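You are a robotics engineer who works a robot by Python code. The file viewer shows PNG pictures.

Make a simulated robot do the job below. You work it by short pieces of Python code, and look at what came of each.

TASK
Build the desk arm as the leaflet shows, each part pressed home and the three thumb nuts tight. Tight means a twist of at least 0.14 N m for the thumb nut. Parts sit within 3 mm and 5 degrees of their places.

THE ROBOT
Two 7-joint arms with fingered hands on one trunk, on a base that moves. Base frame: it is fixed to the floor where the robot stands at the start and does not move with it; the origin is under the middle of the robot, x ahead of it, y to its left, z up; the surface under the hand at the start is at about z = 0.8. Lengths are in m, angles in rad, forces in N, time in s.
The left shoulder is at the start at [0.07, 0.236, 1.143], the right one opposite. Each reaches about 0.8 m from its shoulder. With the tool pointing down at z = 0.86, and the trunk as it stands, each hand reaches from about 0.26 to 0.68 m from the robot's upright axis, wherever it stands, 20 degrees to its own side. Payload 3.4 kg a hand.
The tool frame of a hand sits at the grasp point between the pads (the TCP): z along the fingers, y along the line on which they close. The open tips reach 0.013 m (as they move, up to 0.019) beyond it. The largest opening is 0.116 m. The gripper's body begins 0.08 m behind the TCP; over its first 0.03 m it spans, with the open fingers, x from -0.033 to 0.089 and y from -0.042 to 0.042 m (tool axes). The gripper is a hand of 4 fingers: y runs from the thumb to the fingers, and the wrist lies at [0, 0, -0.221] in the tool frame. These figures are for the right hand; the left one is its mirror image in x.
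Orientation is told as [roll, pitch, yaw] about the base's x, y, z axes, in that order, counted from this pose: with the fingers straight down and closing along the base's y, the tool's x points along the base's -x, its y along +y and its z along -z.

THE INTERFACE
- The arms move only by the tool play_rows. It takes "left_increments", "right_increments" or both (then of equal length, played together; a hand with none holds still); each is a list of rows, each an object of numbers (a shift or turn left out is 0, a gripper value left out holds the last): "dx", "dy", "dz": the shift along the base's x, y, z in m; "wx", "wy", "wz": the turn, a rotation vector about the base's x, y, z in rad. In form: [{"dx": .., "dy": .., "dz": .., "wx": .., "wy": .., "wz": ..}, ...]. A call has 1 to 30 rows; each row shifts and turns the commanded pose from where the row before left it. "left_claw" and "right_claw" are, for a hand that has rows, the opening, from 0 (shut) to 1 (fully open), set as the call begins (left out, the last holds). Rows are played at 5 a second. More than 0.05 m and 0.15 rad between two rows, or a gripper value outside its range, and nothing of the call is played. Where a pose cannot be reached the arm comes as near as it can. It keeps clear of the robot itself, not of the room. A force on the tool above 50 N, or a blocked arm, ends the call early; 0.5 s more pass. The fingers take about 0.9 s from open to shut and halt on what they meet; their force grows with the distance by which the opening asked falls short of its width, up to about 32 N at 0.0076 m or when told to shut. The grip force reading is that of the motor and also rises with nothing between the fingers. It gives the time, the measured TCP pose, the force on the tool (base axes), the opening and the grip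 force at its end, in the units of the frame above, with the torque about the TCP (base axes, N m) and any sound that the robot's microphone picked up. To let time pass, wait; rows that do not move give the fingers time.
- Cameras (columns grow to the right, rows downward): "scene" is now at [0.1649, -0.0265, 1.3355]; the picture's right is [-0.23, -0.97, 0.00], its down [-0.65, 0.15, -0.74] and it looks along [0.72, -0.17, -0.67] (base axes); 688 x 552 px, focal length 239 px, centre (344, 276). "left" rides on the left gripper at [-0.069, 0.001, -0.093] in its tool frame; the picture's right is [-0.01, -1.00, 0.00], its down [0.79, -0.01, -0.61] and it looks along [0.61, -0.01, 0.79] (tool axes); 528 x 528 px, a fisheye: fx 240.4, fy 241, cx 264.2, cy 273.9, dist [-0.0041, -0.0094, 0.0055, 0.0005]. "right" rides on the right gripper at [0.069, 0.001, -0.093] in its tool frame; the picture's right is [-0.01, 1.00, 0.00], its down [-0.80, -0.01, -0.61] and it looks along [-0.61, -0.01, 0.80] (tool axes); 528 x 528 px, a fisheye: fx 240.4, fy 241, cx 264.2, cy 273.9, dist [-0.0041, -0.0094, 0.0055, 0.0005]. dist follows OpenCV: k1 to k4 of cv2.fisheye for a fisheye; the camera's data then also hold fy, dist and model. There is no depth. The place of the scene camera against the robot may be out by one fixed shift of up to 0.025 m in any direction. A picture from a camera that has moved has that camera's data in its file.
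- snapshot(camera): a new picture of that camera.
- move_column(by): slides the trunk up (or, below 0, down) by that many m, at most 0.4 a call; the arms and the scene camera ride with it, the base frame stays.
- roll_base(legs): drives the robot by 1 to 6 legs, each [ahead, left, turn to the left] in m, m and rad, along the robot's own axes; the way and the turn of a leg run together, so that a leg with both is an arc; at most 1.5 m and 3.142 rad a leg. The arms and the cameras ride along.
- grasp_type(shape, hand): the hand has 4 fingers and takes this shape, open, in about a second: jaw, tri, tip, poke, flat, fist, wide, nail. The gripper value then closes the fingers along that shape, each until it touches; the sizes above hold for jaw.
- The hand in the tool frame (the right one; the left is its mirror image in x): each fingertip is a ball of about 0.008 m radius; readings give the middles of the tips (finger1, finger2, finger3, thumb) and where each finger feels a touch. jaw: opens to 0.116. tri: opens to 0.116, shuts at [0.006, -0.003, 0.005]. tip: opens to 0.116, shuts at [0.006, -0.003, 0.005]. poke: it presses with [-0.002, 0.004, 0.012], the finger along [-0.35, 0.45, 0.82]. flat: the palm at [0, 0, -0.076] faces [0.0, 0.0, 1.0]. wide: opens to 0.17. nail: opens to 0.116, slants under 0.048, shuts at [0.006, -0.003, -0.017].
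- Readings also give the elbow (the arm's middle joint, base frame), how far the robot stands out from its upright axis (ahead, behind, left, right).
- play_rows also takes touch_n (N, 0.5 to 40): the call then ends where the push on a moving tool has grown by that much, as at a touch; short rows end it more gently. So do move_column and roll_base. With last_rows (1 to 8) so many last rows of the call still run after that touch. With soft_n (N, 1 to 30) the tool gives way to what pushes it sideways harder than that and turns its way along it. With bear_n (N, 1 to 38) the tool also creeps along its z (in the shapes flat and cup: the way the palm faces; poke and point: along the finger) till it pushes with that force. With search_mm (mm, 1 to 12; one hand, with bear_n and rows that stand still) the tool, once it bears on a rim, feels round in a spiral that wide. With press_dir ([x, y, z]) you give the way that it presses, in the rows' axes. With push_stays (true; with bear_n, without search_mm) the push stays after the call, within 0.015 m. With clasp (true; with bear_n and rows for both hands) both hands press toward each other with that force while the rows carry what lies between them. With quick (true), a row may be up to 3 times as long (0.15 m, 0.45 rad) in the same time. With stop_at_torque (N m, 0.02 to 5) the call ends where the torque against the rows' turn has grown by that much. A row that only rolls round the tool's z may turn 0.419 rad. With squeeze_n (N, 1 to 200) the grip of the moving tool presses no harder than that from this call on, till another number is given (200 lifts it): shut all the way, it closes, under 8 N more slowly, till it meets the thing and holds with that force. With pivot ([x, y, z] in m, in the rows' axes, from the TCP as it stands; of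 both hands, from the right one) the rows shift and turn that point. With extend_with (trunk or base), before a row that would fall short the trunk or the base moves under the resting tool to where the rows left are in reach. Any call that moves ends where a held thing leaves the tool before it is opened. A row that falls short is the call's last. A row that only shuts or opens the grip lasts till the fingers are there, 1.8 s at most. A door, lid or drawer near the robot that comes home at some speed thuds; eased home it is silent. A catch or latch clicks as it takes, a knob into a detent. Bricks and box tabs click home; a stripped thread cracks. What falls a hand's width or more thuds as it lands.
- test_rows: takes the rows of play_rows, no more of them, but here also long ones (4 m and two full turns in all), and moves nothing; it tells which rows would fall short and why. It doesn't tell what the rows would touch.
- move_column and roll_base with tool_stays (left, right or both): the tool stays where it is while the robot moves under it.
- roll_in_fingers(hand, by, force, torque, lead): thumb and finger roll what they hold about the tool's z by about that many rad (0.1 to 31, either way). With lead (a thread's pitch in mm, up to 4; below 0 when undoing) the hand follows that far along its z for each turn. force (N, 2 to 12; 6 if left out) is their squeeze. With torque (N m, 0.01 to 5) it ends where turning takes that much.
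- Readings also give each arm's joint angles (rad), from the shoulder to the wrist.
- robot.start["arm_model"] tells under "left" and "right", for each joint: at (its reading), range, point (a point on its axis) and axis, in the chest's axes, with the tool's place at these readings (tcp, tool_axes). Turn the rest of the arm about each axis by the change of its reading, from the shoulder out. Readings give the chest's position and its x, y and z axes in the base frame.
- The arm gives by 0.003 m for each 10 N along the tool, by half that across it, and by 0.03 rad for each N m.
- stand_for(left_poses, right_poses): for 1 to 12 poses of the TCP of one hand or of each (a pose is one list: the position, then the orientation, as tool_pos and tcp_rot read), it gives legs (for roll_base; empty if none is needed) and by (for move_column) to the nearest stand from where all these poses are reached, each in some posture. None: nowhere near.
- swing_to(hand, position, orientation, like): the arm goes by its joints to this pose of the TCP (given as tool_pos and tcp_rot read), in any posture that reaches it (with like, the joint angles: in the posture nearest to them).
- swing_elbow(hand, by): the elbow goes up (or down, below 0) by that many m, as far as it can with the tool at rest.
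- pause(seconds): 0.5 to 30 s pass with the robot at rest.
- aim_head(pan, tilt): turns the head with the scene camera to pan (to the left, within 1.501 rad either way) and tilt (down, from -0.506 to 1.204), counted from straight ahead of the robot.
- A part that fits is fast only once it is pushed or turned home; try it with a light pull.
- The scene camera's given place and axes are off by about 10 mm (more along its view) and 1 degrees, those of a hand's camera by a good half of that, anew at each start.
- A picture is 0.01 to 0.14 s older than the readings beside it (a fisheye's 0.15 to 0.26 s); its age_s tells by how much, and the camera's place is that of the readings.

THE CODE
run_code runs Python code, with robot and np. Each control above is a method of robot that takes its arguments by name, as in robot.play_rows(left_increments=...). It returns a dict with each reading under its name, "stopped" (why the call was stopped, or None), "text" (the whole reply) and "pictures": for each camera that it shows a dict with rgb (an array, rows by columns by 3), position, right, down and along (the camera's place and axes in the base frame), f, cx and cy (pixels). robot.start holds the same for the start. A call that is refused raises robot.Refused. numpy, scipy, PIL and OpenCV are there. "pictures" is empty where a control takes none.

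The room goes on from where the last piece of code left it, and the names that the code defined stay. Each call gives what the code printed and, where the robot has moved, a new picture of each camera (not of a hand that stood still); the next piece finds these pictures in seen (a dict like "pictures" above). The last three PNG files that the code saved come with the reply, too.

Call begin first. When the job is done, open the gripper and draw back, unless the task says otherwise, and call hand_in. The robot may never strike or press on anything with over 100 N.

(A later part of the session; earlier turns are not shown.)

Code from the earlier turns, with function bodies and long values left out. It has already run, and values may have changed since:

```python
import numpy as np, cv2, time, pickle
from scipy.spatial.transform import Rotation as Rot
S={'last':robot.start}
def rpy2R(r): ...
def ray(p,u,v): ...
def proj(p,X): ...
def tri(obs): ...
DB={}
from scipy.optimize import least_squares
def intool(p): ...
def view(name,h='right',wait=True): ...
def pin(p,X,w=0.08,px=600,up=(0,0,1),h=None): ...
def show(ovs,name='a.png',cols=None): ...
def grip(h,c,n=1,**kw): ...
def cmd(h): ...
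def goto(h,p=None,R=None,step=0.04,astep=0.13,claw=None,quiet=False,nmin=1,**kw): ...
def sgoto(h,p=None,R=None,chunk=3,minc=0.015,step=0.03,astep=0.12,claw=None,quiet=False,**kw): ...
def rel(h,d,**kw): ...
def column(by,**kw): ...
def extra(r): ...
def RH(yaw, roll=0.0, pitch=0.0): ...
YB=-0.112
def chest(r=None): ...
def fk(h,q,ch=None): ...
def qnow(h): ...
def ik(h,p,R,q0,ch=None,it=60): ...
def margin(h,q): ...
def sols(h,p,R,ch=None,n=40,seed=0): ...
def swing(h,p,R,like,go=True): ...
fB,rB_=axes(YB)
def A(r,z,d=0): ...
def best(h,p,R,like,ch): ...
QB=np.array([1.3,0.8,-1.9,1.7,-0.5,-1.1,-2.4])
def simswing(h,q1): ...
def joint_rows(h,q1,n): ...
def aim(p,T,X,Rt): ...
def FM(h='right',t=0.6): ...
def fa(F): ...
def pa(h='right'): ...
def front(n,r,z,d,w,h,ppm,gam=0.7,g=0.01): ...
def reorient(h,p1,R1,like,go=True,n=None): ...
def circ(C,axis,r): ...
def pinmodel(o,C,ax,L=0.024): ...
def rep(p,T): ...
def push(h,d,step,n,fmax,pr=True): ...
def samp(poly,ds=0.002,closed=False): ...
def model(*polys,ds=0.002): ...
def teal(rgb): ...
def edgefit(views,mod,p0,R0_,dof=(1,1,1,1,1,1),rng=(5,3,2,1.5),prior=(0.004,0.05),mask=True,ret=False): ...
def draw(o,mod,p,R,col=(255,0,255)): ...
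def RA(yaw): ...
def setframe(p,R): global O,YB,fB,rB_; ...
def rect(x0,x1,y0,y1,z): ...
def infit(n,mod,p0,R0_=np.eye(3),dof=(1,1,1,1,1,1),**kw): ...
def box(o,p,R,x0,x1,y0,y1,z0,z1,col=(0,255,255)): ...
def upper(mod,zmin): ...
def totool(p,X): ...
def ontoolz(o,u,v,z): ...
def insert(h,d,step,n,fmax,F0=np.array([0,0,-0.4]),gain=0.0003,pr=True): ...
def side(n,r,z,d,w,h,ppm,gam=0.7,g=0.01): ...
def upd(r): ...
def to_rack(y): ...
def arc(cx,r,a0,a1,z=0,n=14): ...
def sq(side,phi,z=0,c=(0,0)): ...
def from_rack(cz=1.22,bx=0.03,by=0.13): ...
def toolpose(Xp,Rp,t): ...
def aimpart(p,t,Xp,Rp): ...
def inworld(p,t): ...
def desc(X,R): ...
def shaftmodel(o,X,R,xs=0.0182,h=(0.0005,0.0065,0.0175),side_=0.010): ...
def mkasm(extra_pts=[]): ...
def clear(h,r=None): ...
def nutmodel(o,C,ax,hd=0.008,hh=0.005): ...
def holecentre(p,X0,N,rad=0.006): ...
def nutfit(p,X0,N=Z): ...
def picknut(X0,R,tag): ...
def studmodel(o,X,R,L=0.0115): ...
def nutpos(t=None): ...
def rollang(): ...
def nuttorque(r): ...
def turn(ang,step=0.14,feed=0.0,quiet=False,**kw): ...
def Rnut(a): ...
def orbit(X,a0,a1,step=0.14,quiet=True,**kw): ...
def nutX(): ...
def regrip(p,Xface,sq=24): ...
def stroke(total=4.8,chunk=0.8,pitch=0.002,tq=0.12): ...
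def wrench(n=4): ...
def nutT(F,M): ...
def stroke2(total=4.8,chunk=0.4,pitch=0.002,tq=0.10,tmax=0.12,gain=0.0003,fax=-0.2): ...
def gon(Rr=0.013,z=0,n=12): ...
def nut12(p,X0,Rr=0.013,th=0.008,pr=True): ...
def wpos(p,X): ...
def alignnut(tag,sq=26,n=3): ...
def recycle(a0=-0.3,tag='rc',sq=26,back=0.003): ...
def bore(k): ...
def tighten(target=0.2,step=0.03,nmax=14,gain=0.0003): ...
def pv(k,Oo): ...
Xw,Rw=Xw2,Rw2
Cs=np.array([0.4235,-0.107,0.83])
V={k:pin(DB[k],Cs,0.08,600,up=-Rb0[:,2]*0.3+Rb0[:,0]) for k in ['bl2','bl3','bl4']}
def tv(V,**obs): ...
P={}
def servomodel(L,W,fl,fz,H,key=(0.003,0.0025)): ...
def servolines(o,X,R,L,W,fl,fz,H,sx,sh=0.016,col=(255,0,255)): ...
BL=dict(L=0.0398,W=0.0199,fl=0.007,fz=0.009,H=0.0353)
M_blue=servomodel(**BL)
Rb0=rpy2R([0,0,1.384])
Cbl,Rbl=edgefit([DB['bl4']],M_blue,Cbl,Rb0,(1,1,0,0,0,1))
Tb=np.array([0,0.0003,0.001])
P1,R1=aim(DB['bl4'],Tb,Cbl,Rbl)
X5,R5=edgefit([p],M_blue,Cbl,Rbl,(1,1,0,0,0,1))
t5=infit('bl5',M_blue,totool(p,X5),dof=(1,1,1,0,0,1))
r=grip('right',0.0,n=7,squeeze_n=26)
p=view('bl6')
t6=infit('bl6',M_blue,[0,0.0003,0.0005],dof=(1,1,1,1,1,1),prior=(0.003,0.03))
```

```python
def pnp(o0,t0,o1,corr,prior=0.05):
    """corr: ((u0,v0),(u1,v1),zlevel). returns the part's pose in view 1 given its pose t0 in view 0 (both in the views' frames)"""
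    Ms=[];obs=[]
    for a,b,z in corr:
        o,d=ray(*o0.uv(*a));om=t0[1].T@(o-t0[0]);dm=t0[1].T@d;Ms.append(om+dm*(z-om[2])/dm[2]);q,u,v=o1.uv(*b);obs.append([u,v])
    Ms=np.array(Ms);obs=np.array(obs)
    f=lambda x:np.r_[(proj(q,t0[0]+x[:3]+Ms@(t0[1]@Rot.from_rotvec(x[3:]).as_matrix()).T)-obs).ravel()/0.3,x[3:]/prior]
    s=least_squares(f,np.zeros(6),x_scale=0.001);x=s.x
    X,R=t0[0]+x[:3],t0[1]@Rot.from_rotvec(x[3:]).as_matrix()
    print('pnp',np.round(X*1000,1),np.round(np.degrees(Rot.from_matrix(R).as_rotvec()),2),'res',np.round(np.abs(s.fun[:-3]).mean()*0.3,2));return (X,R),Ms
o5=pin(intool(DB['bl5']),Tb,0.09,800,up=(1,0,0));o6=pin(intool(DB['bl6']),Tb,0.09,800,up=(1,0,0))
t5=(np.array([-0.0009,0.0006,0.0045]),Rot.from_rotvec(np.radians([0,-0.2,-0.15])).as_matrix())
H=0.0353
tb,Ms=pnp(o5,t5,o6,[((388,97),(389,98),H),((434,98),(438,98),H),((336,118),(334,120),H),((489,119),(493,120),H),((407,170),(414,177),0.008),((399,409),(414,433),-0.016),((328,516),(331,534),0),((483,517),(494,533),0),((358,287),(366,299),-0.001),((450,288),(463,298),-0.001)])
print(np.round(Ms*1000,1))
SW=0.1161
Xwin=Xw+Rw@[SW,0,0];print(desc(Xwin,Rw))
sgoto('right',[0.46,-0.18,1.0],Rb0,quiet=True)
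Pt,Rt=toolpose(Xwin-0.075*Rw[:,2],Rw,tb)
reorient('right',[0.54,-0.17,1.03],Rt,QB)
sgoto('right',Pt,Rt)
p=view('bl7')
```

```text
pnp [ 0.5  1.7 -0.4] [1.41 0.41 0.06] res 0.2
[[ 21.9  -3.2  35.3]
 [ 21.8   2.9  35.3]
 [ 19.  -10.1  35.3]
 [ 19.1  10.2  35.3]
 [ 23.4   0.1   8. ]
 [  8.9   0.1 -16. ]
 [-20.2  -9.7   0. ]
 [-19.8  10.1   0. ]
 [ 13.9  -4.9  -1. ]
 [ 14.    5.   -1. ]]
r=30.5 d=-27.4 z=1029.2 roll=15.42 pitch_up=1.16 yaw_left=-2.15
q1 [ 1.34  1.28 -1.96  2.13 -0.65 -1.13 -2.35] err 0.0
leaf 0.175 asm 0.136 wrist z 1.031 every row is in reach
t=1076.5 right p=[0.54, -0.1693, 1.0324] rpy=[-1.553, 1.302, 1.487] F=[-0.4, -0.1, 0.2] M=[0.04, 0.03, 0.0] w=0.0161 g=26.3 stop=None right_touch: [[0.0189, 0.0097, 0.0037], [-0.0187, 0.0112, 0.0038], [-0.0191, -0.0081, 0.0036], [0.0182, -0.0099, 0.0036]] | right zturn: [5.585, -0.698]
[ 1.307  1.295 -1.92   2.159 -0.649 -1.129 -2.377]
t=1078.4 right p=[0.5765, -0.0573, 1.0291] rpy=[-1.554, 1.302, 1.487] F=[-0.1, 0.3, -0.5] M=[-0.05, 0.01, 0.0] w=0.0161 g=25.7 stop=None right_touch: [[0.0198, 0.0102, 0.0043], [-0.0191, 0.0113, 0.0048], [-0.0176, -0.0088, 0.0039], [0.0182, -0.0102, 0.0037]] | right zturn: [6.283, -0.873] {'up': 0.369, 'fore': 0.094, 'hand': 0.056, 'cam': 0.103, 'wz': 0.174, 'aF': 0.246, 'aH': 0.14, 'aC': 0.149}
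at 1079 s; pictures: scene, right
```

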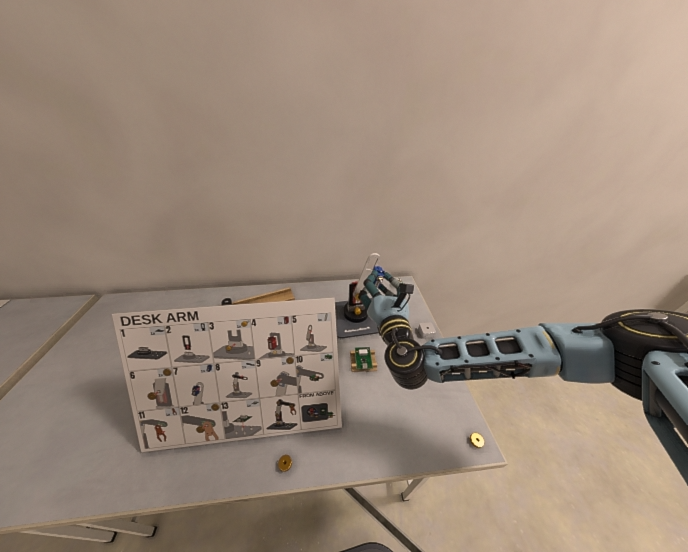

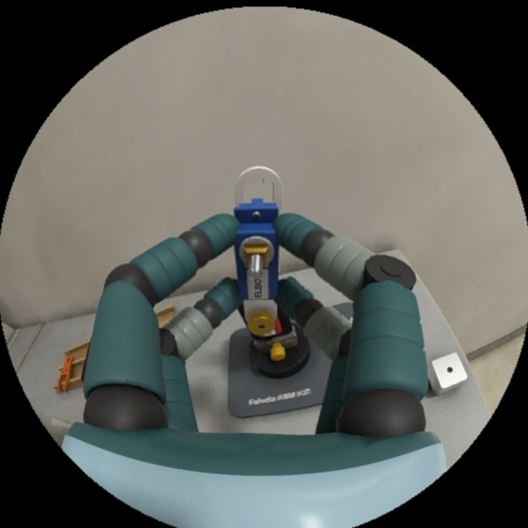

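```python
def enh(o,lo=None,hi=None):
    g=o.raw.astype(float);c=g[:o.H//4].reshape(-1,3);m=np.median(c,0)
    o.im=np.clip((g-m)*4+150,0,255).astype(np.uint8).copy();return o
def winlines(o,X,R,s0=0.0957,s1=0.1365,w=0.0207,col=(255,0,0),th=0.005):
    T=lambda P:X+np.array(P,float)@R.T
    o.line(T([[s0,-w/2,0],[s1,-w/2,0],[s1,-0.0034,0],[s1+0.003,-0.0034,0],[s1+0.003,0.0034,0],[s1,0.0034,0],[s1,w/2,0],[s0,w/2,0],[s0,-w/2,0]]),col)
    o.line(T(arc(0.131,0.0171,-np.pi/2,np.pi/2)),col);return o
Rw0=RH(YB-0.008,np.radians(15.45),np.radians(-1.3));print(desc(Xw,Rw0))
Pt,Rt=toolpose(Xwin-0.055*Rw0[:,2],Rw0,tb)
sgoto('right',Pt,Rt,step=0.01,quiet=True)
p=view('bl8')
C=Xw+Rw@[0.133,0,0]
show([enh(pin(p,C,0.06,600,up=Rw[:,0])),winlines(enh(pin(p,C,0.06,600,up=Rw[:,0])),Xw,Rw),servolines(pin(p,C,0.06,600,up=Rw[:,0]),*inworld(p,tb),**BL,sx=0.009),
      enh(pin(DB['bl7'],C,0.06,600,up=Rw[:,0])),winlines(enh(pin(DB['bl7'],C,0.06,600,up=Rw[:,0])),Xw,Rw),winlines(enh(pin(DB['a1'],C,0.06,600,up=Rw[:,0])),Xw,Rw)],cols=3)
```

```text
r=-0.4 d=-25.0 z=917.3 roll=15.44 pitch_up=1.38 yaw_left=-0.10
at 1080 s; pictures: scene, right, a.png
```

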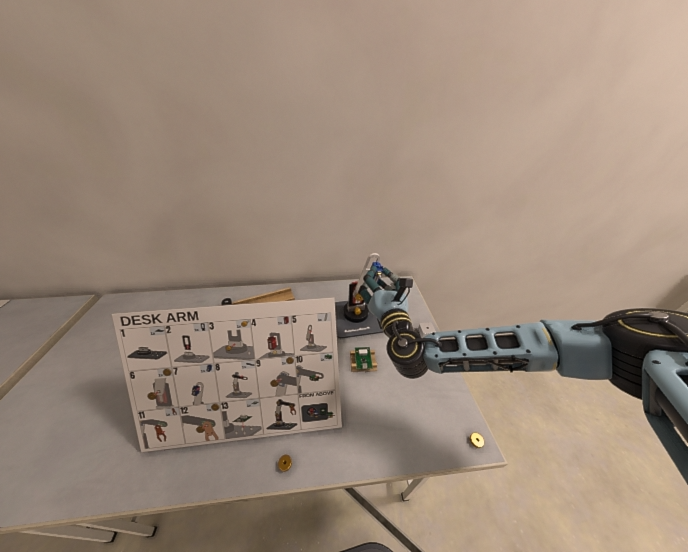

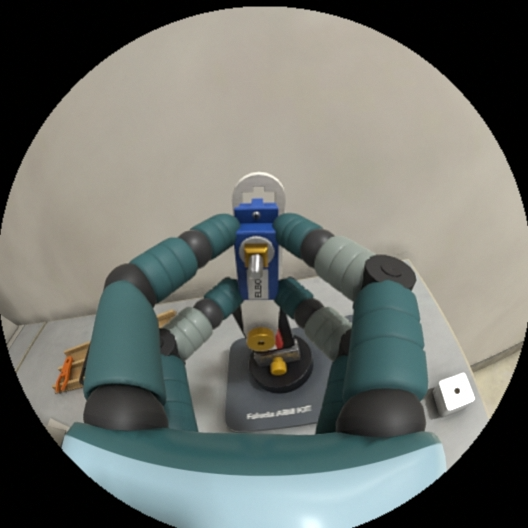

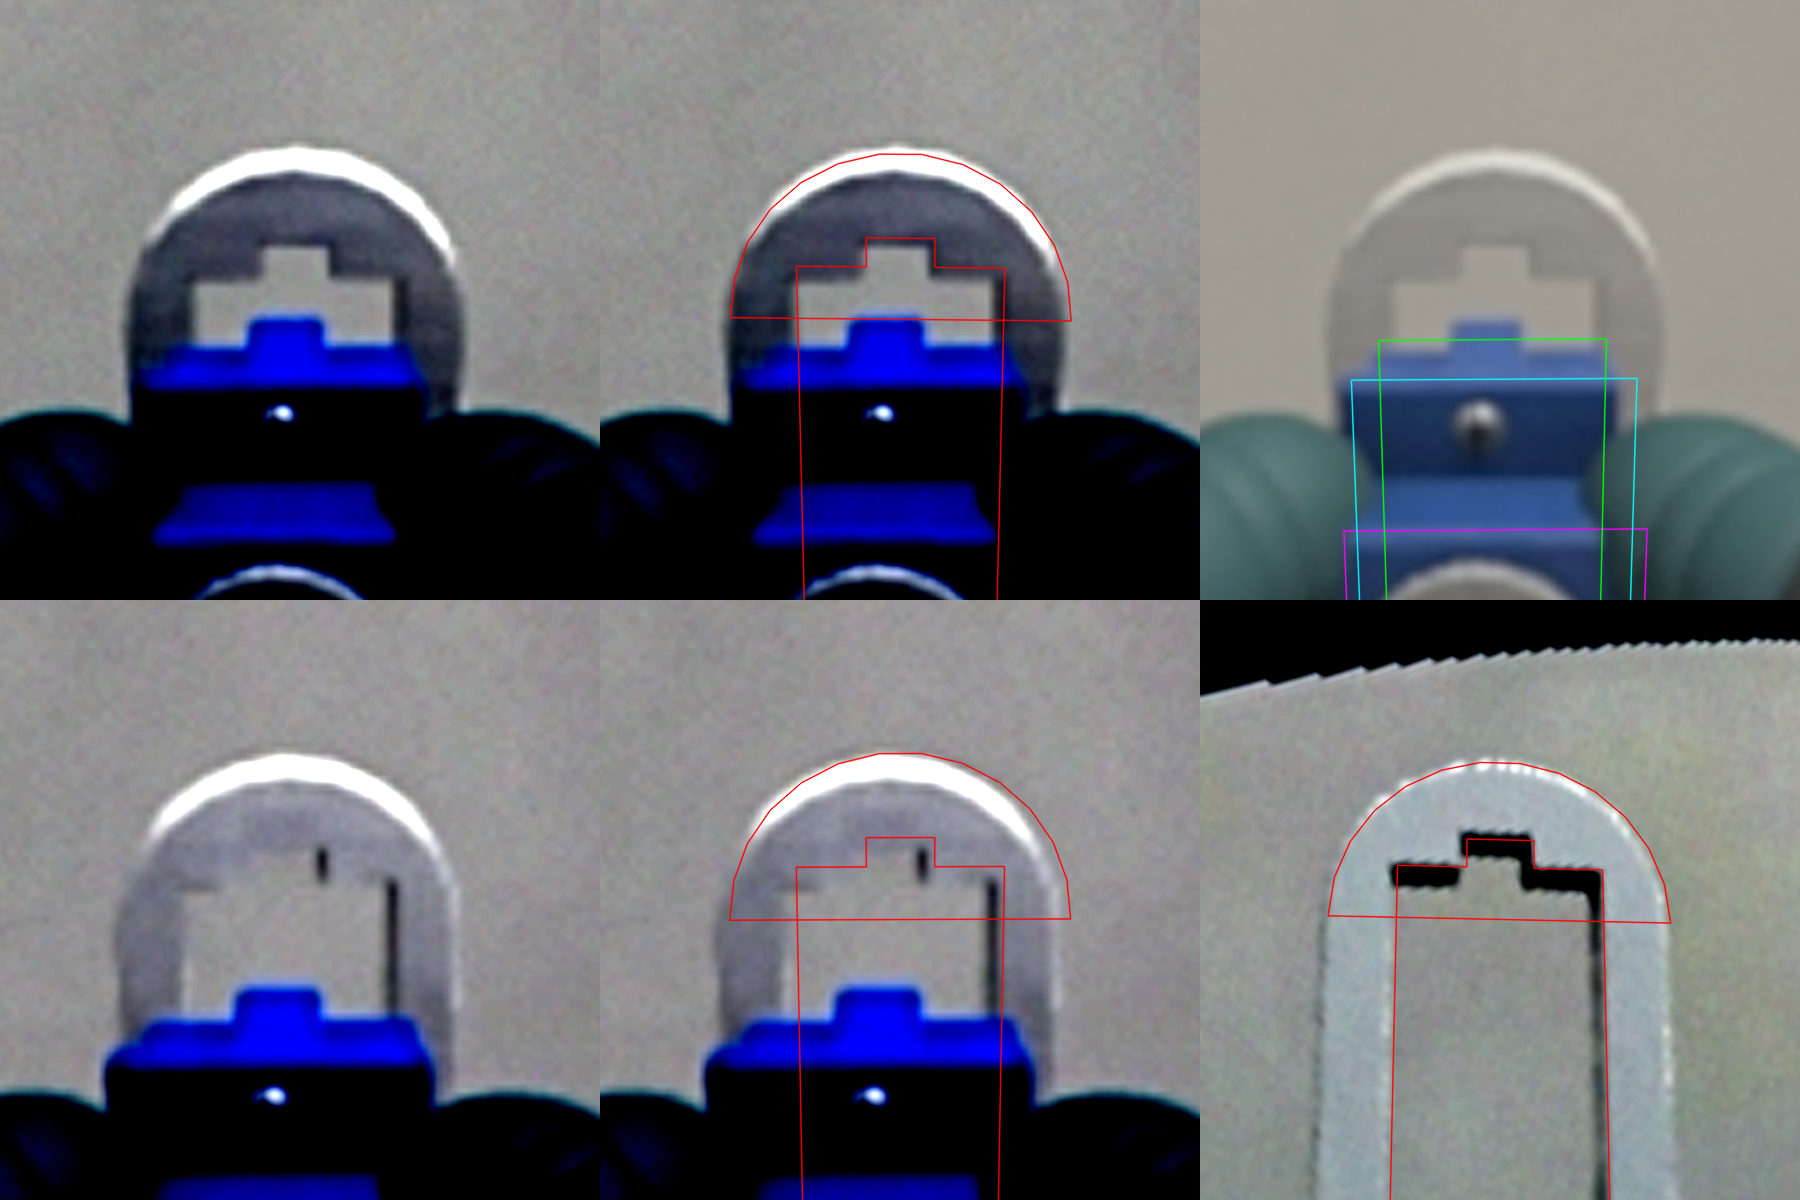

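```python
def servomodel2(L,W,fl,fz,H,kx,kw,rx,sx,sh=0.016,sr=0.0027):
    return model([[rx,-W/2,H],[rx,-kw,H]],[[rx,kw,H],[rx,W/2,H]],[[rx,-kw,H],[kx,-kw,H],[kx,kw,H],[rx,kw,H]],
      [[L/2-0.008,-W/2,0],[-L/2,-W/2,0],[-L/2,W/2,0],[L/2-0.008,W/2,0]],[[L/2,-W/2+0.002,0],[L/2,W/2-0.002,0]],[[L/2+fl,-W/2,fz],[L/2+fl,W/2,fz]],
      arc(sx,sr,np.pi/2,3*np.pi/2,-sh,8),[[sx,sr,-sh],[sx,sr,-0.007]],[[sx,-sr,-sh],[sx,-sr,-0.007]],ds=0.0007)
M_blue2=servomodel2(**BL,kx=0.0219,kw=0.003,rx=0.019,sx=0.009)
def dots(o,mod,X,R,col=(255,0,0)):
    for P in X+mod[0]@R.T: o.line([P,P+1e-6],col)
    return o
for k,t0 in [('bl5',t5),('bl6',tb),('bl7',tb),('bl8',tb)]: t=infit(k,M_blue2,*t0,rng=(4,3,2,1.5),prior=(0.003,0.04))
tb=t
M_wtop=model([[0.128,-0.01035,0],[0.1365,-0.01035,0],[0.1365,-0.0034,0],[0.1395,-0.0034,0],[0.1395,0.0034,0],[0.1365,0.0034,0],[0.1365,0.01035,0],[0.128,0.01035,0]],arc(0.131,0.0171,-np.pi/2,np.pi/2),ds=0.0008)
def boost(p,k=4):
    q=dict(p);g=p['rgb'].astype(float);m=np.median(g[100:160,230:290].reshape(-1,3),0);q['rgb']=np.clip((g-m)*k+150,0,255).astype(np.uint8);return q
Xl,Rl_=edgefit([boost(DB['bl8'])],M_wtop,Xw,Rw0,(1,1,0,0,0,0),rng=(3,2,1.5),mask=False)
print('window in tool',totool(DB['bl8'],Xl+Rl_@[SW,0,0]),'servo rear',tb[0]+tb[1]@[0,0,H])
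show([dots(pin(intool(DB['bl8']),Tb,0.09,800,up=(1,0,0)),M_blue2,*tb),dots(enh(pin(p,C,0.06,800,up=Rw[:,0])),M_wtop,Xl,Rl_)])
```

```text
fit dx [-0.21 -0.04  0.44] mm rot [ 0.07  0.6  -0.26] deg n 246 / 246 med px 0.17
  in tool [-1.1  0.6  4.9] [ 0.07  0.4  -0.41]
fit dx [-0.53 -0.06  0.94] mm rot [ 0.2   0.56 -0.  ] deg n 194 / 246 med px 0.19
  in tool [0.  1.6 0.5] [1.6  0.97 0.06]
fit dx [-0.77 -1.    0.13] mm rot [-1.32  1.16 -0.93] deg n 193 / 246 med px 0.2
  in tool [-0.2  0.7 -0.3] [ 0.08  1.58 -0.86]
fit dx [-0.79 -1.01  0.15] mm rot [-1.3   1.16 -0.9 ] deg n 189 / 246 med px 0.21
  in tool [-0.3  0.7 -0.3] [ 0.1   1.58 -0.83]
fit dx [-1.6  -0.66  0.  ] mm rot [0. 0. 0.] deg n 121 / 121 med px 0.24
window in tool [-0.0008  0.0006  0.0538] servo rear [0.0007 0.0006 0.035 ]
at 1080 s; pictures: a.png
```

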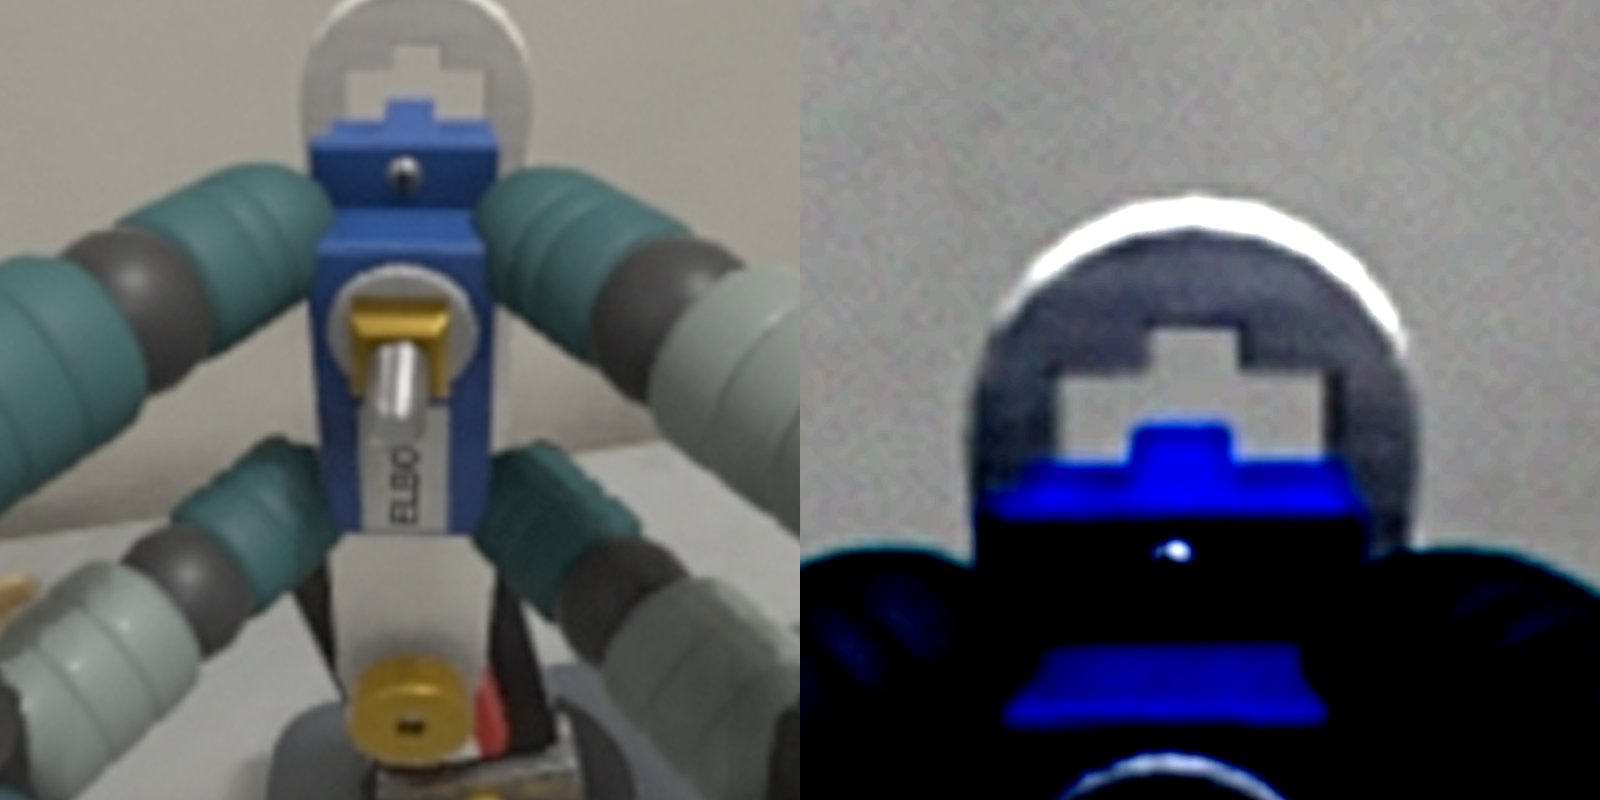

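```python
Xl,Rl_=edgefit([boost(DB[k]) for k in ['a1','bl7','bl8','a2']],M_wtop,Xw,Rw0,(1,1,1,0,0,0),rng=(3,2,1.5),mask=False)
Xwin=Xl+Rl_@[SW,0,0];print(desc(Xwin,Rl_))
p=DB['bl8'];Xl2,_=edgefit([boost(p)],M_wtop,Xl,Rl_,(1,1,0,0,0,0),rng=(3,2,1.5),mask=False);Xwin2=Xl2+Rl_@[SW,0,0]
P1,R1=aimpart(p,tb,Xwin2-(H+0.006)*Rl_[:,2],Rl_)
goto('right',P1,R1,step=0.004,touch_n=1.5)
p=view('bl9');tb=infit('bl9',M_blue2,*tb,rng=(2,1.5),prior=(0.003,0.04))
Xl3,_=edgefit([boost(p)],M_wtop,Xl2,Rl_,(1,1,0,0,0,0),rng=(2,1.5),mask=False)
print('window in tool',totool(p,Xl3+Rl_@[SW,0,0]),'servo rear',tb[0]+tb[1]@[0,0,H],np.degrees(Rot.from_matrix(Rl_.T@p['fR']@tb[1]).as_rotvec()))
C=Xl+Rl_@[0.136,0,0]
show([enh(pin(p,C,0.05,800,up=Rw[:,0])),pin(p,C,0.05,800,up=Rw[:,0])])
```

```text
fit dx [-0.94 -0.77 -2.17] mm rot [0. 0. 0.] deg n 472 / 484 med px 0.41
r=29.5 d=-30.0 z=1028.4 roll=15.44 pitch_up=1.38 yaw_left=-0.10
fit dx [-0.15  0.09  0.  ] mm rot [0. 0. 0.] deg n 121 / 121 med px 0.38
t=1081.5 right p=[0.6065, -0.0644, 1.028] rpy=[-1.554, 1.285, 1.551] F=[0.0, 0.1, 0.1] M=[0.0, 0.01, 0.0] w=0.0164 g=25.5 stop=None right_touch: [[0.0193, 0.0094, 0.0045], [-0.0189, 0.0111, 0.0041], [-0.0186, -0.009, 0.0045], [0.0177, -0.0096, 0.0042]] | right zturn: [6.283, -1.047]
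fit dx [-0.03  0.03 -0.  ] mm rot [-0.04  0.1  -0.12] deg n 193 / 246 med px 0.19
  in tool [-0.3  0.7 -0.3] [ 0.06  1.68 -0.95]
fit dx [0.12 0.69 0.  ] mm rot [0. 0. 0.] deg n 120 / 121 med px 0.39
window in tool [0.0006 0.0007 0.0421] servo rear [0.0007 0.0007 0.035 ] [ 0.0295  0.0716 -0.091 ]
at 1082 s; pictures: scene, right, a.png
```

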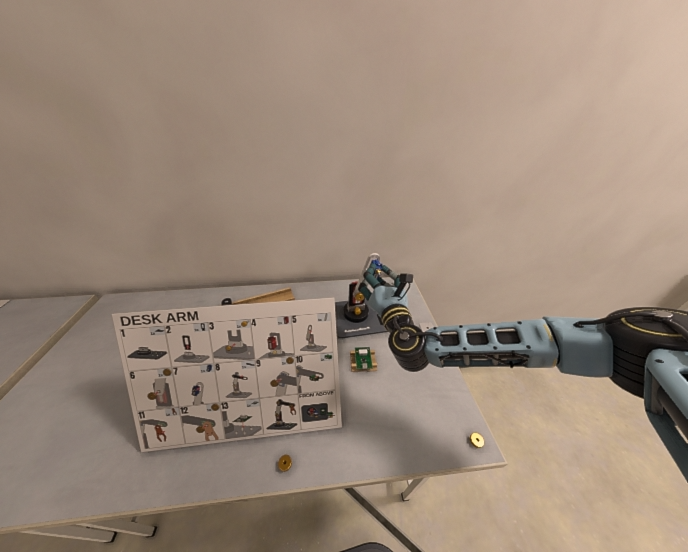

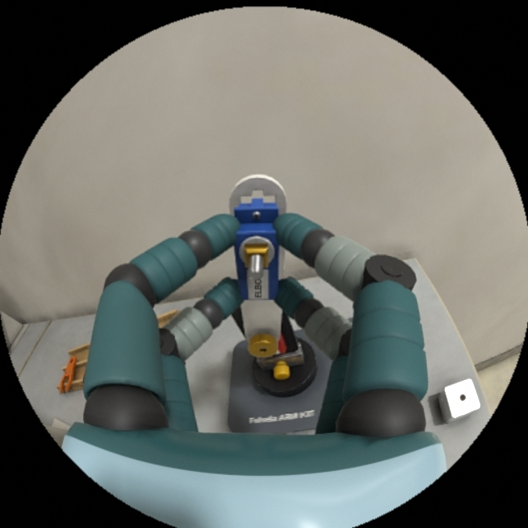

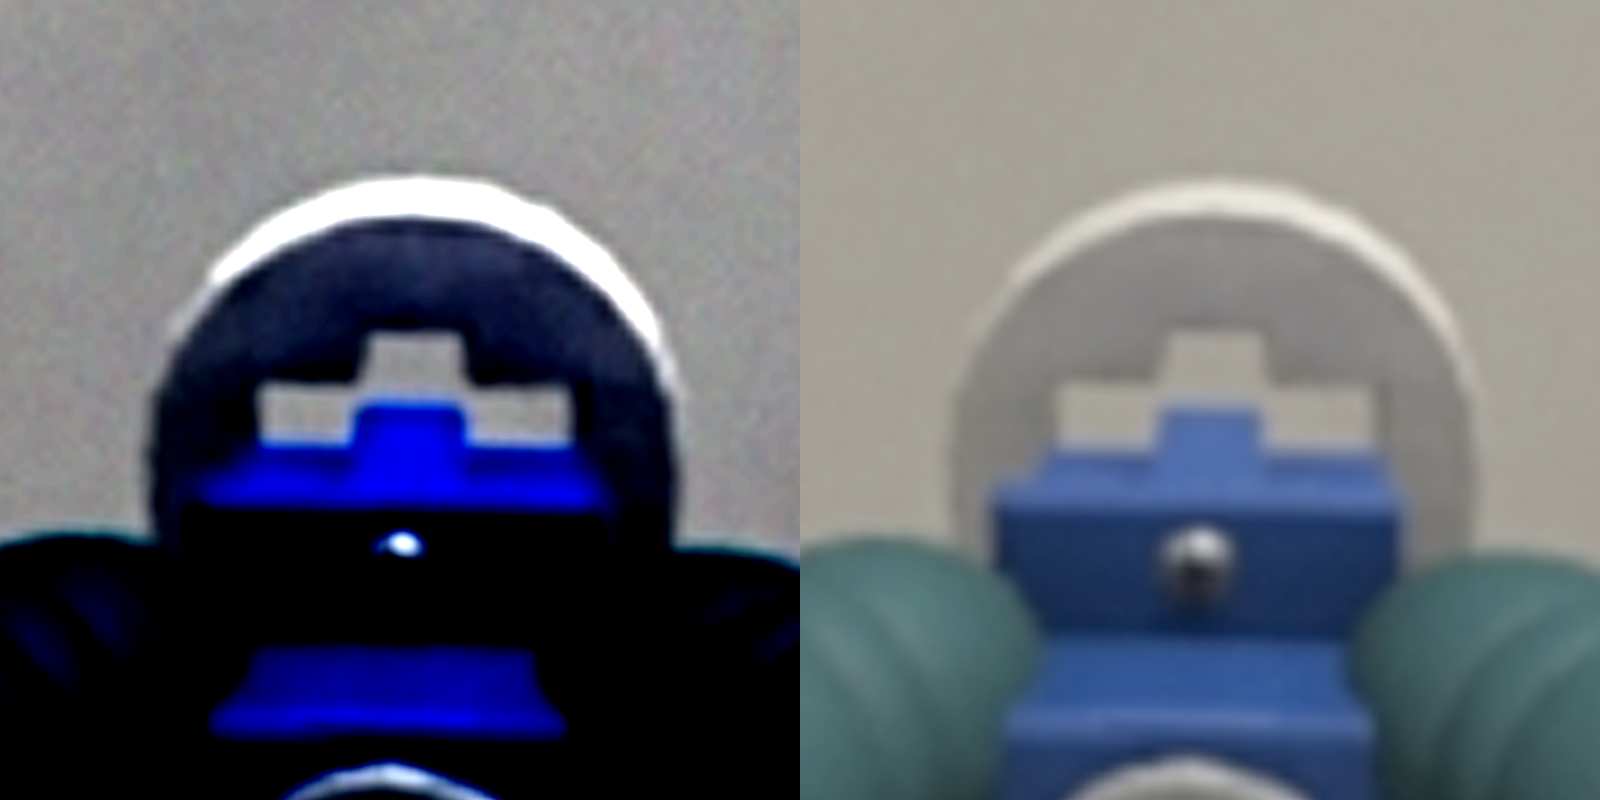

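```python
F0=FM(t=1.0);print(F0)
ax=Rl_[:,2]
r=insert('right',ax,0.002,9,2.0,F0=F0)
p=view('bl10')
C=p['fp']+p['fR']@[0.019,0,0.02]
show([pin(p,C,0.06,700,up=Rw[:,0])])
```

```text
[ 0.01 -0.03 -0.41]
0 [ 0.0296 -0.0686  1.0281] [-0.2  0.1  0.2] [0.0, 0.03, -0.01]  
1 [ 0.0301 -0.0668  1.0282] [-0.1 -0.   0.1] [-0.01, -0.01, 0.0]  
2 [ 0.0277 -0.065   1.028 ] [-0.4  0.5 -0.2] [0.01, -0.01, 0.03]  
3 [ 0.0294 -0.0632  1.0281] [-0.   0.1 -0.1] [0.01, 0.0, 0.06]  
4 [ 0.0286 -0.0608  1.0265] [-0.3  0.3 -0.2] [0.0, 0.03, 0.02]  
5 [ 0.0276 -0.0593  1.0292] [-0.4  0.1  0.5] [0.01, 0.0, 0.02]  
6 [ 0.0276 -0.0563  1.0276] [ 0.4 -0.   0.9] [0.07, 0.02, 0.0]  
7 [ 0.0278 -0.0559  1.0282] [0.3 0.4 0.2] [0.02, 0.0, 0.0]  
8 [ 0.0287 -0.0527  1.0285] [ 0.3 -0.5  0.6] [-0.02, -0.01, 0.0]
at 1092 s; pictures: scene, right, a.png
```

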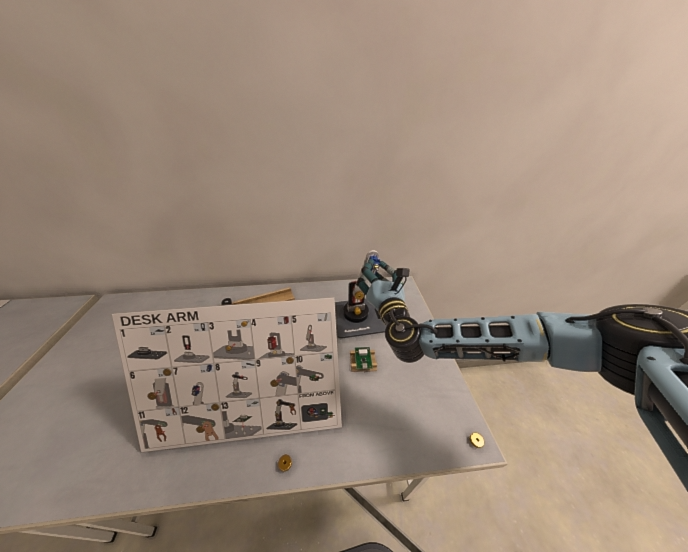

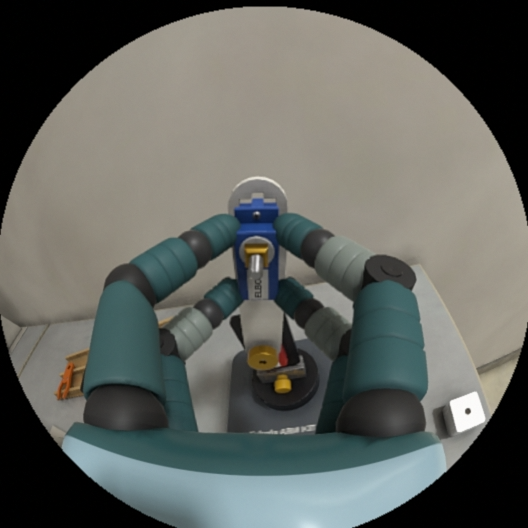

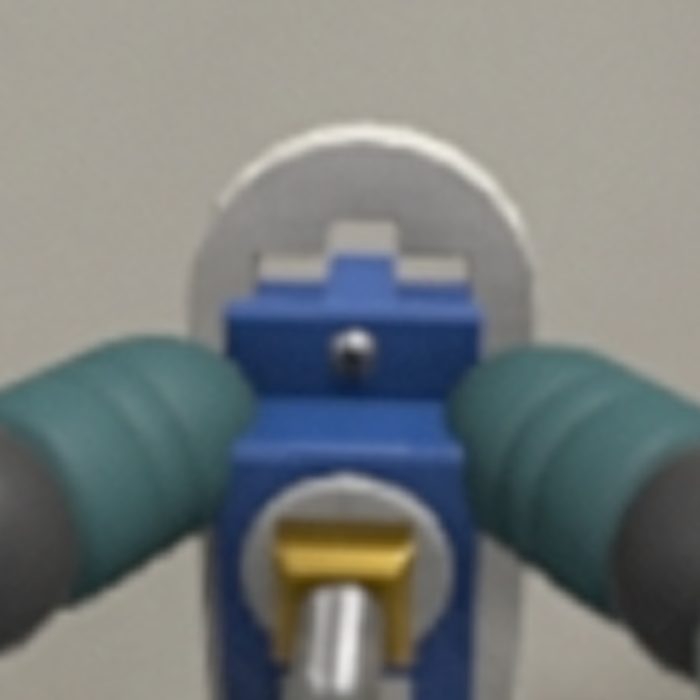

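```python
ims=[]
def look(tag,T=(0.019,0,0.034),w=0.045,px=450):
    p=view(tag);return pin(intool(p),np.array(T),w,px,up=(1,0,0))
ims.append(look('bl10'))
for i in range(3):
    r=rel('right',0.0007*Rl_[:,0],quiet=True);ims.append(look('bl11'));print(fa(FM()-F0))
show(ims)
```

```text
[-0.1 -0.7  0.7]
[ 0.2 -0.2 -0.1]
[-0.2  0.  -0.4]
at 1097 s; pictures: scene, a.png
```

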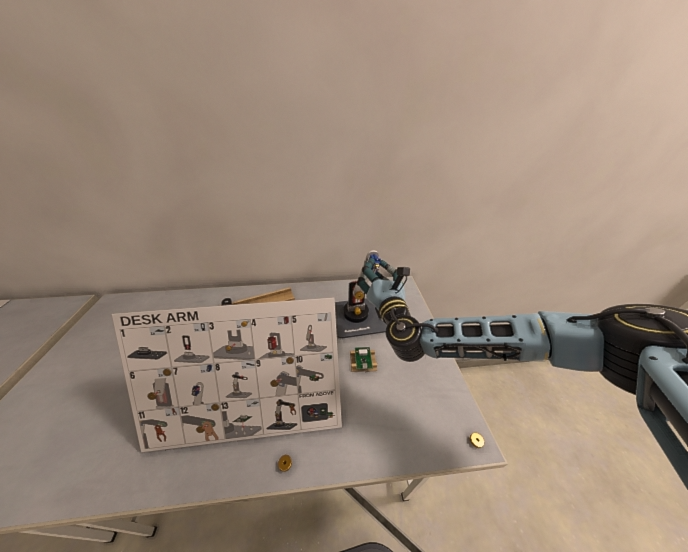

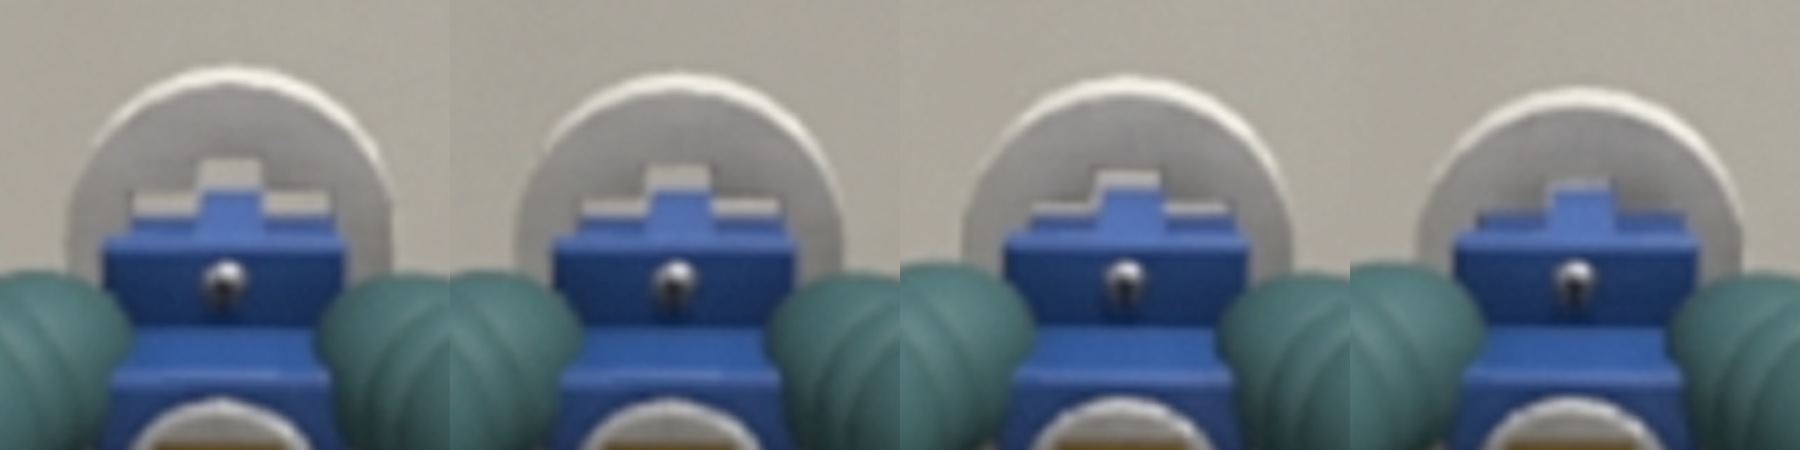

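```python
ims=[]
for k in range(3):
    r=insert('right',ax,0.0015,3,2.0,F0=F0);ims.append(look('bl12'))
    if -(np.array(r['right_mean force'])-F0)@ax>2: break
print(r['right_touch'],r['right_fingertips'])
show(ims)
```

```text
0 [ 0.0281 -0.0506  1.0303] [-0.  -0.9 -1.1] [0.02, 0.02, -0.01]  
1 [ 0.029  -0.0504  1.0304] [-0.2 -1.9 -1.6] [-0.02, -0.03, 0.0]  
2 [ 0.0292 -0.0483  1.0297] [-0.1 -0.6 -0.7] [0.02, 0.0, 0.03]  
0 [ 0.0301 -0.0468  1.0293] [-0.2 -0.4 -0.9] [0.02, -0.02, 0.02]  
1 [ 0.03   -0.0453  1.0303] [-0.2 -0.5 -1. ] [-0.02, 0.01, -0.01]  
2 [ 0.0285 -0.0443  1.0305] [-0.5  0.  -1. ] [-0.05, 0.04, 0.02]  
0 [ 0.0298 -0.0421  1.0295] [-0.   0.1  0.3] [-0.01, 0.0, -0.02]  
1 [ 0.029  -0.041   1.0315] [-0.5 -0.2 -0.6] [-0.02, 0.03, -0.01]  
2 [ 0.0296 -0.039   1.0301] [-0.4 -0.1 -0.9] [0.06, 0.03, 0.01]  
[[0.0193, 0.0098, 0.004], [-0.0187, 0.0106, 0.0041], [-0.0183, -0.0091, 0.0036], [0.0181, -0.0098, 0.0039]] [[0.0191, 0.0153, 0.0038], [-0.019, 0.0145, 0.0043], [-0.0188, -0.014, 0.0045], [0.0175, -0.0141, 0.0041]]
at 1106 s; pictures: scene, right, a.png
```

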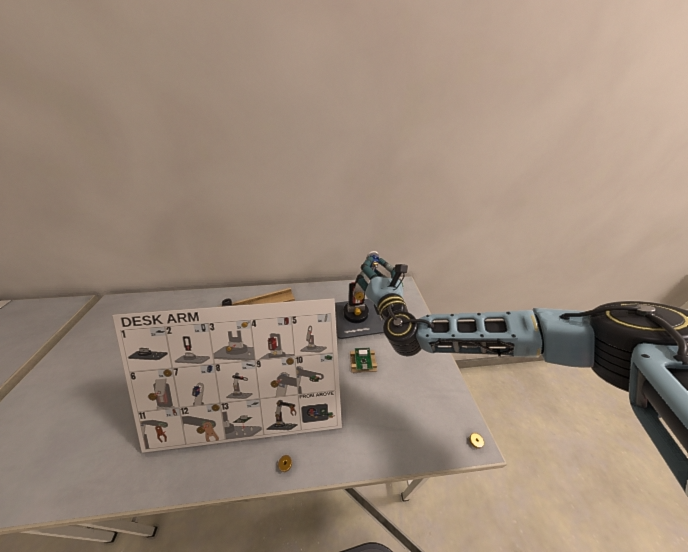

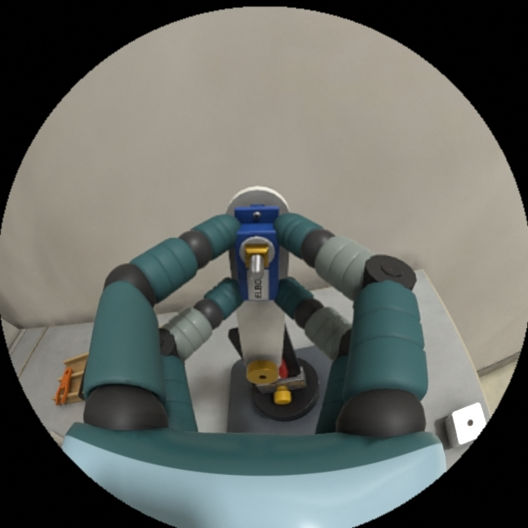

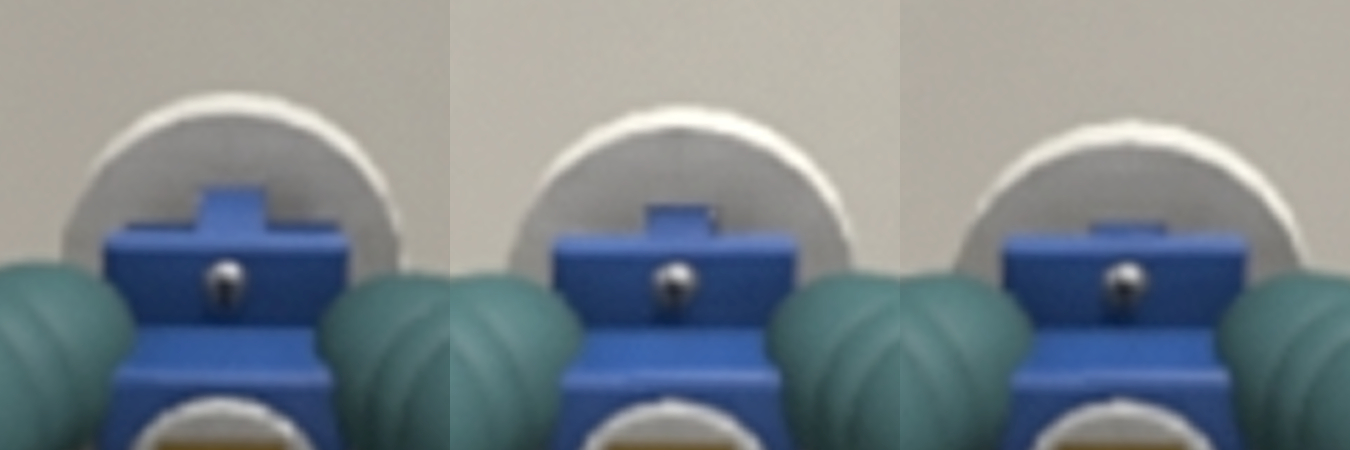

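```python
r=insert('right',ax,0.0012,16,3.0,F0=F0)
print(r['right_touch'],r['right_fingertips'])
p=view('bl13');tb2=infit('bl13',M_blue2,*tb,rng=(2,1.5),prior=(0.003,0.04))
show([look('bl13',(0.01,0,0.012),0.08,700)])
```

```text
0 [ 0.0308 -0.0383  1.03  ] [-0.3 -0.6 -0.8] [-0.01, 0.03, -0.03]  
1 [ 0.0289 -0.0368  1.0303] [-0.1 -0.4 -0.9] [0.0, 0.0, 0.01]  
2 [ 0.0301 -0.0362  1.029 ] [-0.1  0.1  0.2] [-0.01, 0.03, -0.01]  
3 [ 0.0298 -0.0335  1.0295] [-0.2  0.1  0.1] [-0.02, 0.03, -0.01]  
4 [ 0.0297 -0.033   1.0288] [-0.2  0.1 -0.4] [0.03, 0.02, 0.01]  
5 [ 0.0289 -0.0313  1.0282] [-0.3 -0.7 -0.7] [0.0, 0.04, -0.01]  
6 [ 0.0307 -0.0304  1.0289] [-0.5 -1.2 -1. ] [0.03, 0.11, 0.02]  
7 [ 0.0311 -0.03    1.0289] [-0.1 -1.5 -1. ] [0.0, 0.1, -0.03]  
8 [ 0.0287 -0.0295  1.0299] [ 0.3 -3.1  0.6] [-0.03, 0.12, 0.01]  
[[0.0191, 0.0098, 0.0037], [-0.0191, 0.0113, 0.005], [-0.0185, -0.0106, 0.0041], [0.0187, -0.01, 0.0047]] [[0.0191, 0.0153, 0.0038], [-0.019, 0.0145, 0.0043], [-0.0188, -0.014, 0.0045], [0.0186, -0.0145, 0.0036]]
fit dx [ 0.15  0.11 -0.08] mm rot [0.82 0.02 1.42] deg n 173 / 246 med px 0.15
  in tool [-0.1  0.9 -0.4] [0.9  1.69 0.46]
at 1116 s; pictures: scene, right, a.png
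```

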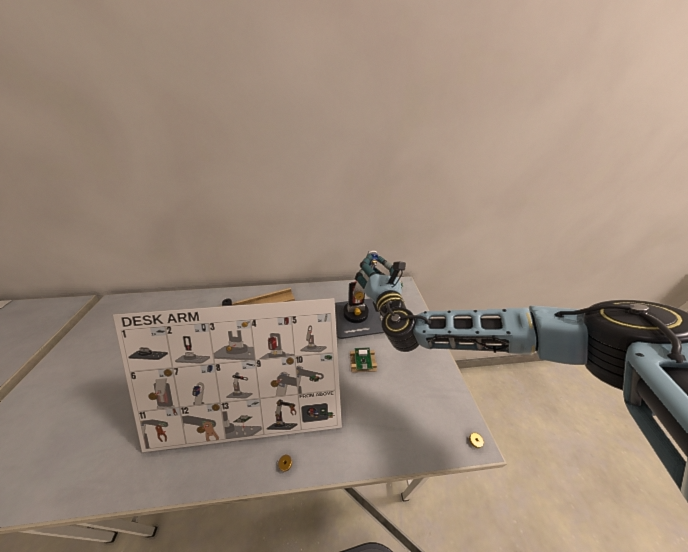

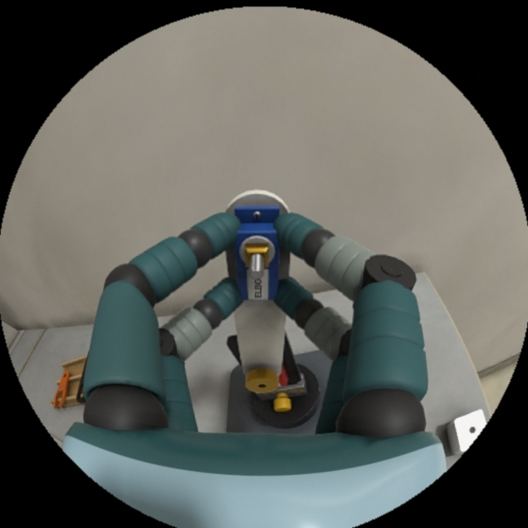

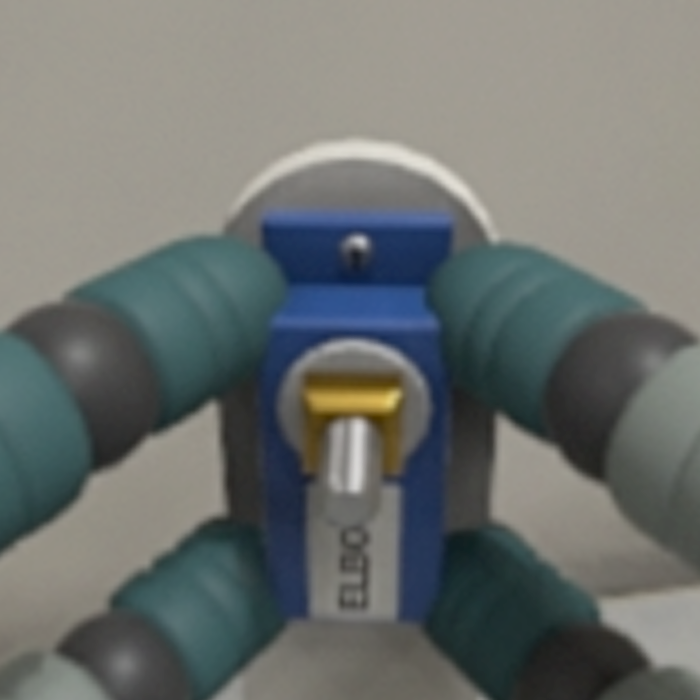

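```python
def rotabout(h,X,w,**kw):
    p,R=cmd(h);dR=Rot.from_rotvec(w).as_matrix();return goto(h,X+dR@(p-X),dR@R,**kw)
def wr(n=3):
    F,M=wrench(n);F=F-F0;print('  F',fa(F),'M(r,d,z)',np.round([M@rB_,M@fB,M[2]],3),pa('right'));return F,M
wr()
for i in range(2):
    p_,R_=cmd('right');rotabout('right',p_+R_@[0,0,0.015],-rB_*0.02,quiet=True);wr()
ax=cmd('right')[1]@tb[1][:,2];print(ax)
r=insert('right',ax,0.0007,6,4.3,F0=F0)
show([look('bl14',(0.01,0,0.012),0.08,700)])
```

```text
F [ 0.6 -3.6  0.8] M(r,d,z) [-0.104 -0.074 -0.03 ] [ 0.0285 -0.0294  1.0299]
  F [-0.7 -3.5 -1. ] M(r,d,z) [-0.089 -0.02   0.043] [ 0.0295 -0.029   1.0306]
  F [-0.1 -2.9 -1.3] M(r,d,z) [ 0.043  0.005 -0.013] [ 0.0294 -0.0291  1.0315]
[ 0.9989 -0.0445 -0.0173]
0 [ 0.0294 -0.0291  1.0315] [-0.1 -3.2 -1.3] [-0.01, -0.01, 0.01]  
1 [ 0.0282 -0.028   1.0321] [ 0.3 -4.1 -0.6] [0.0, -0.03, -0.02]  
2 [ 0.0284 -0.0277  1.0321] [-0.5 -4.5 -0.6] [-0.01, -0.04, -0.03]
at 1124 s; pictures: scene, right, a.png
```

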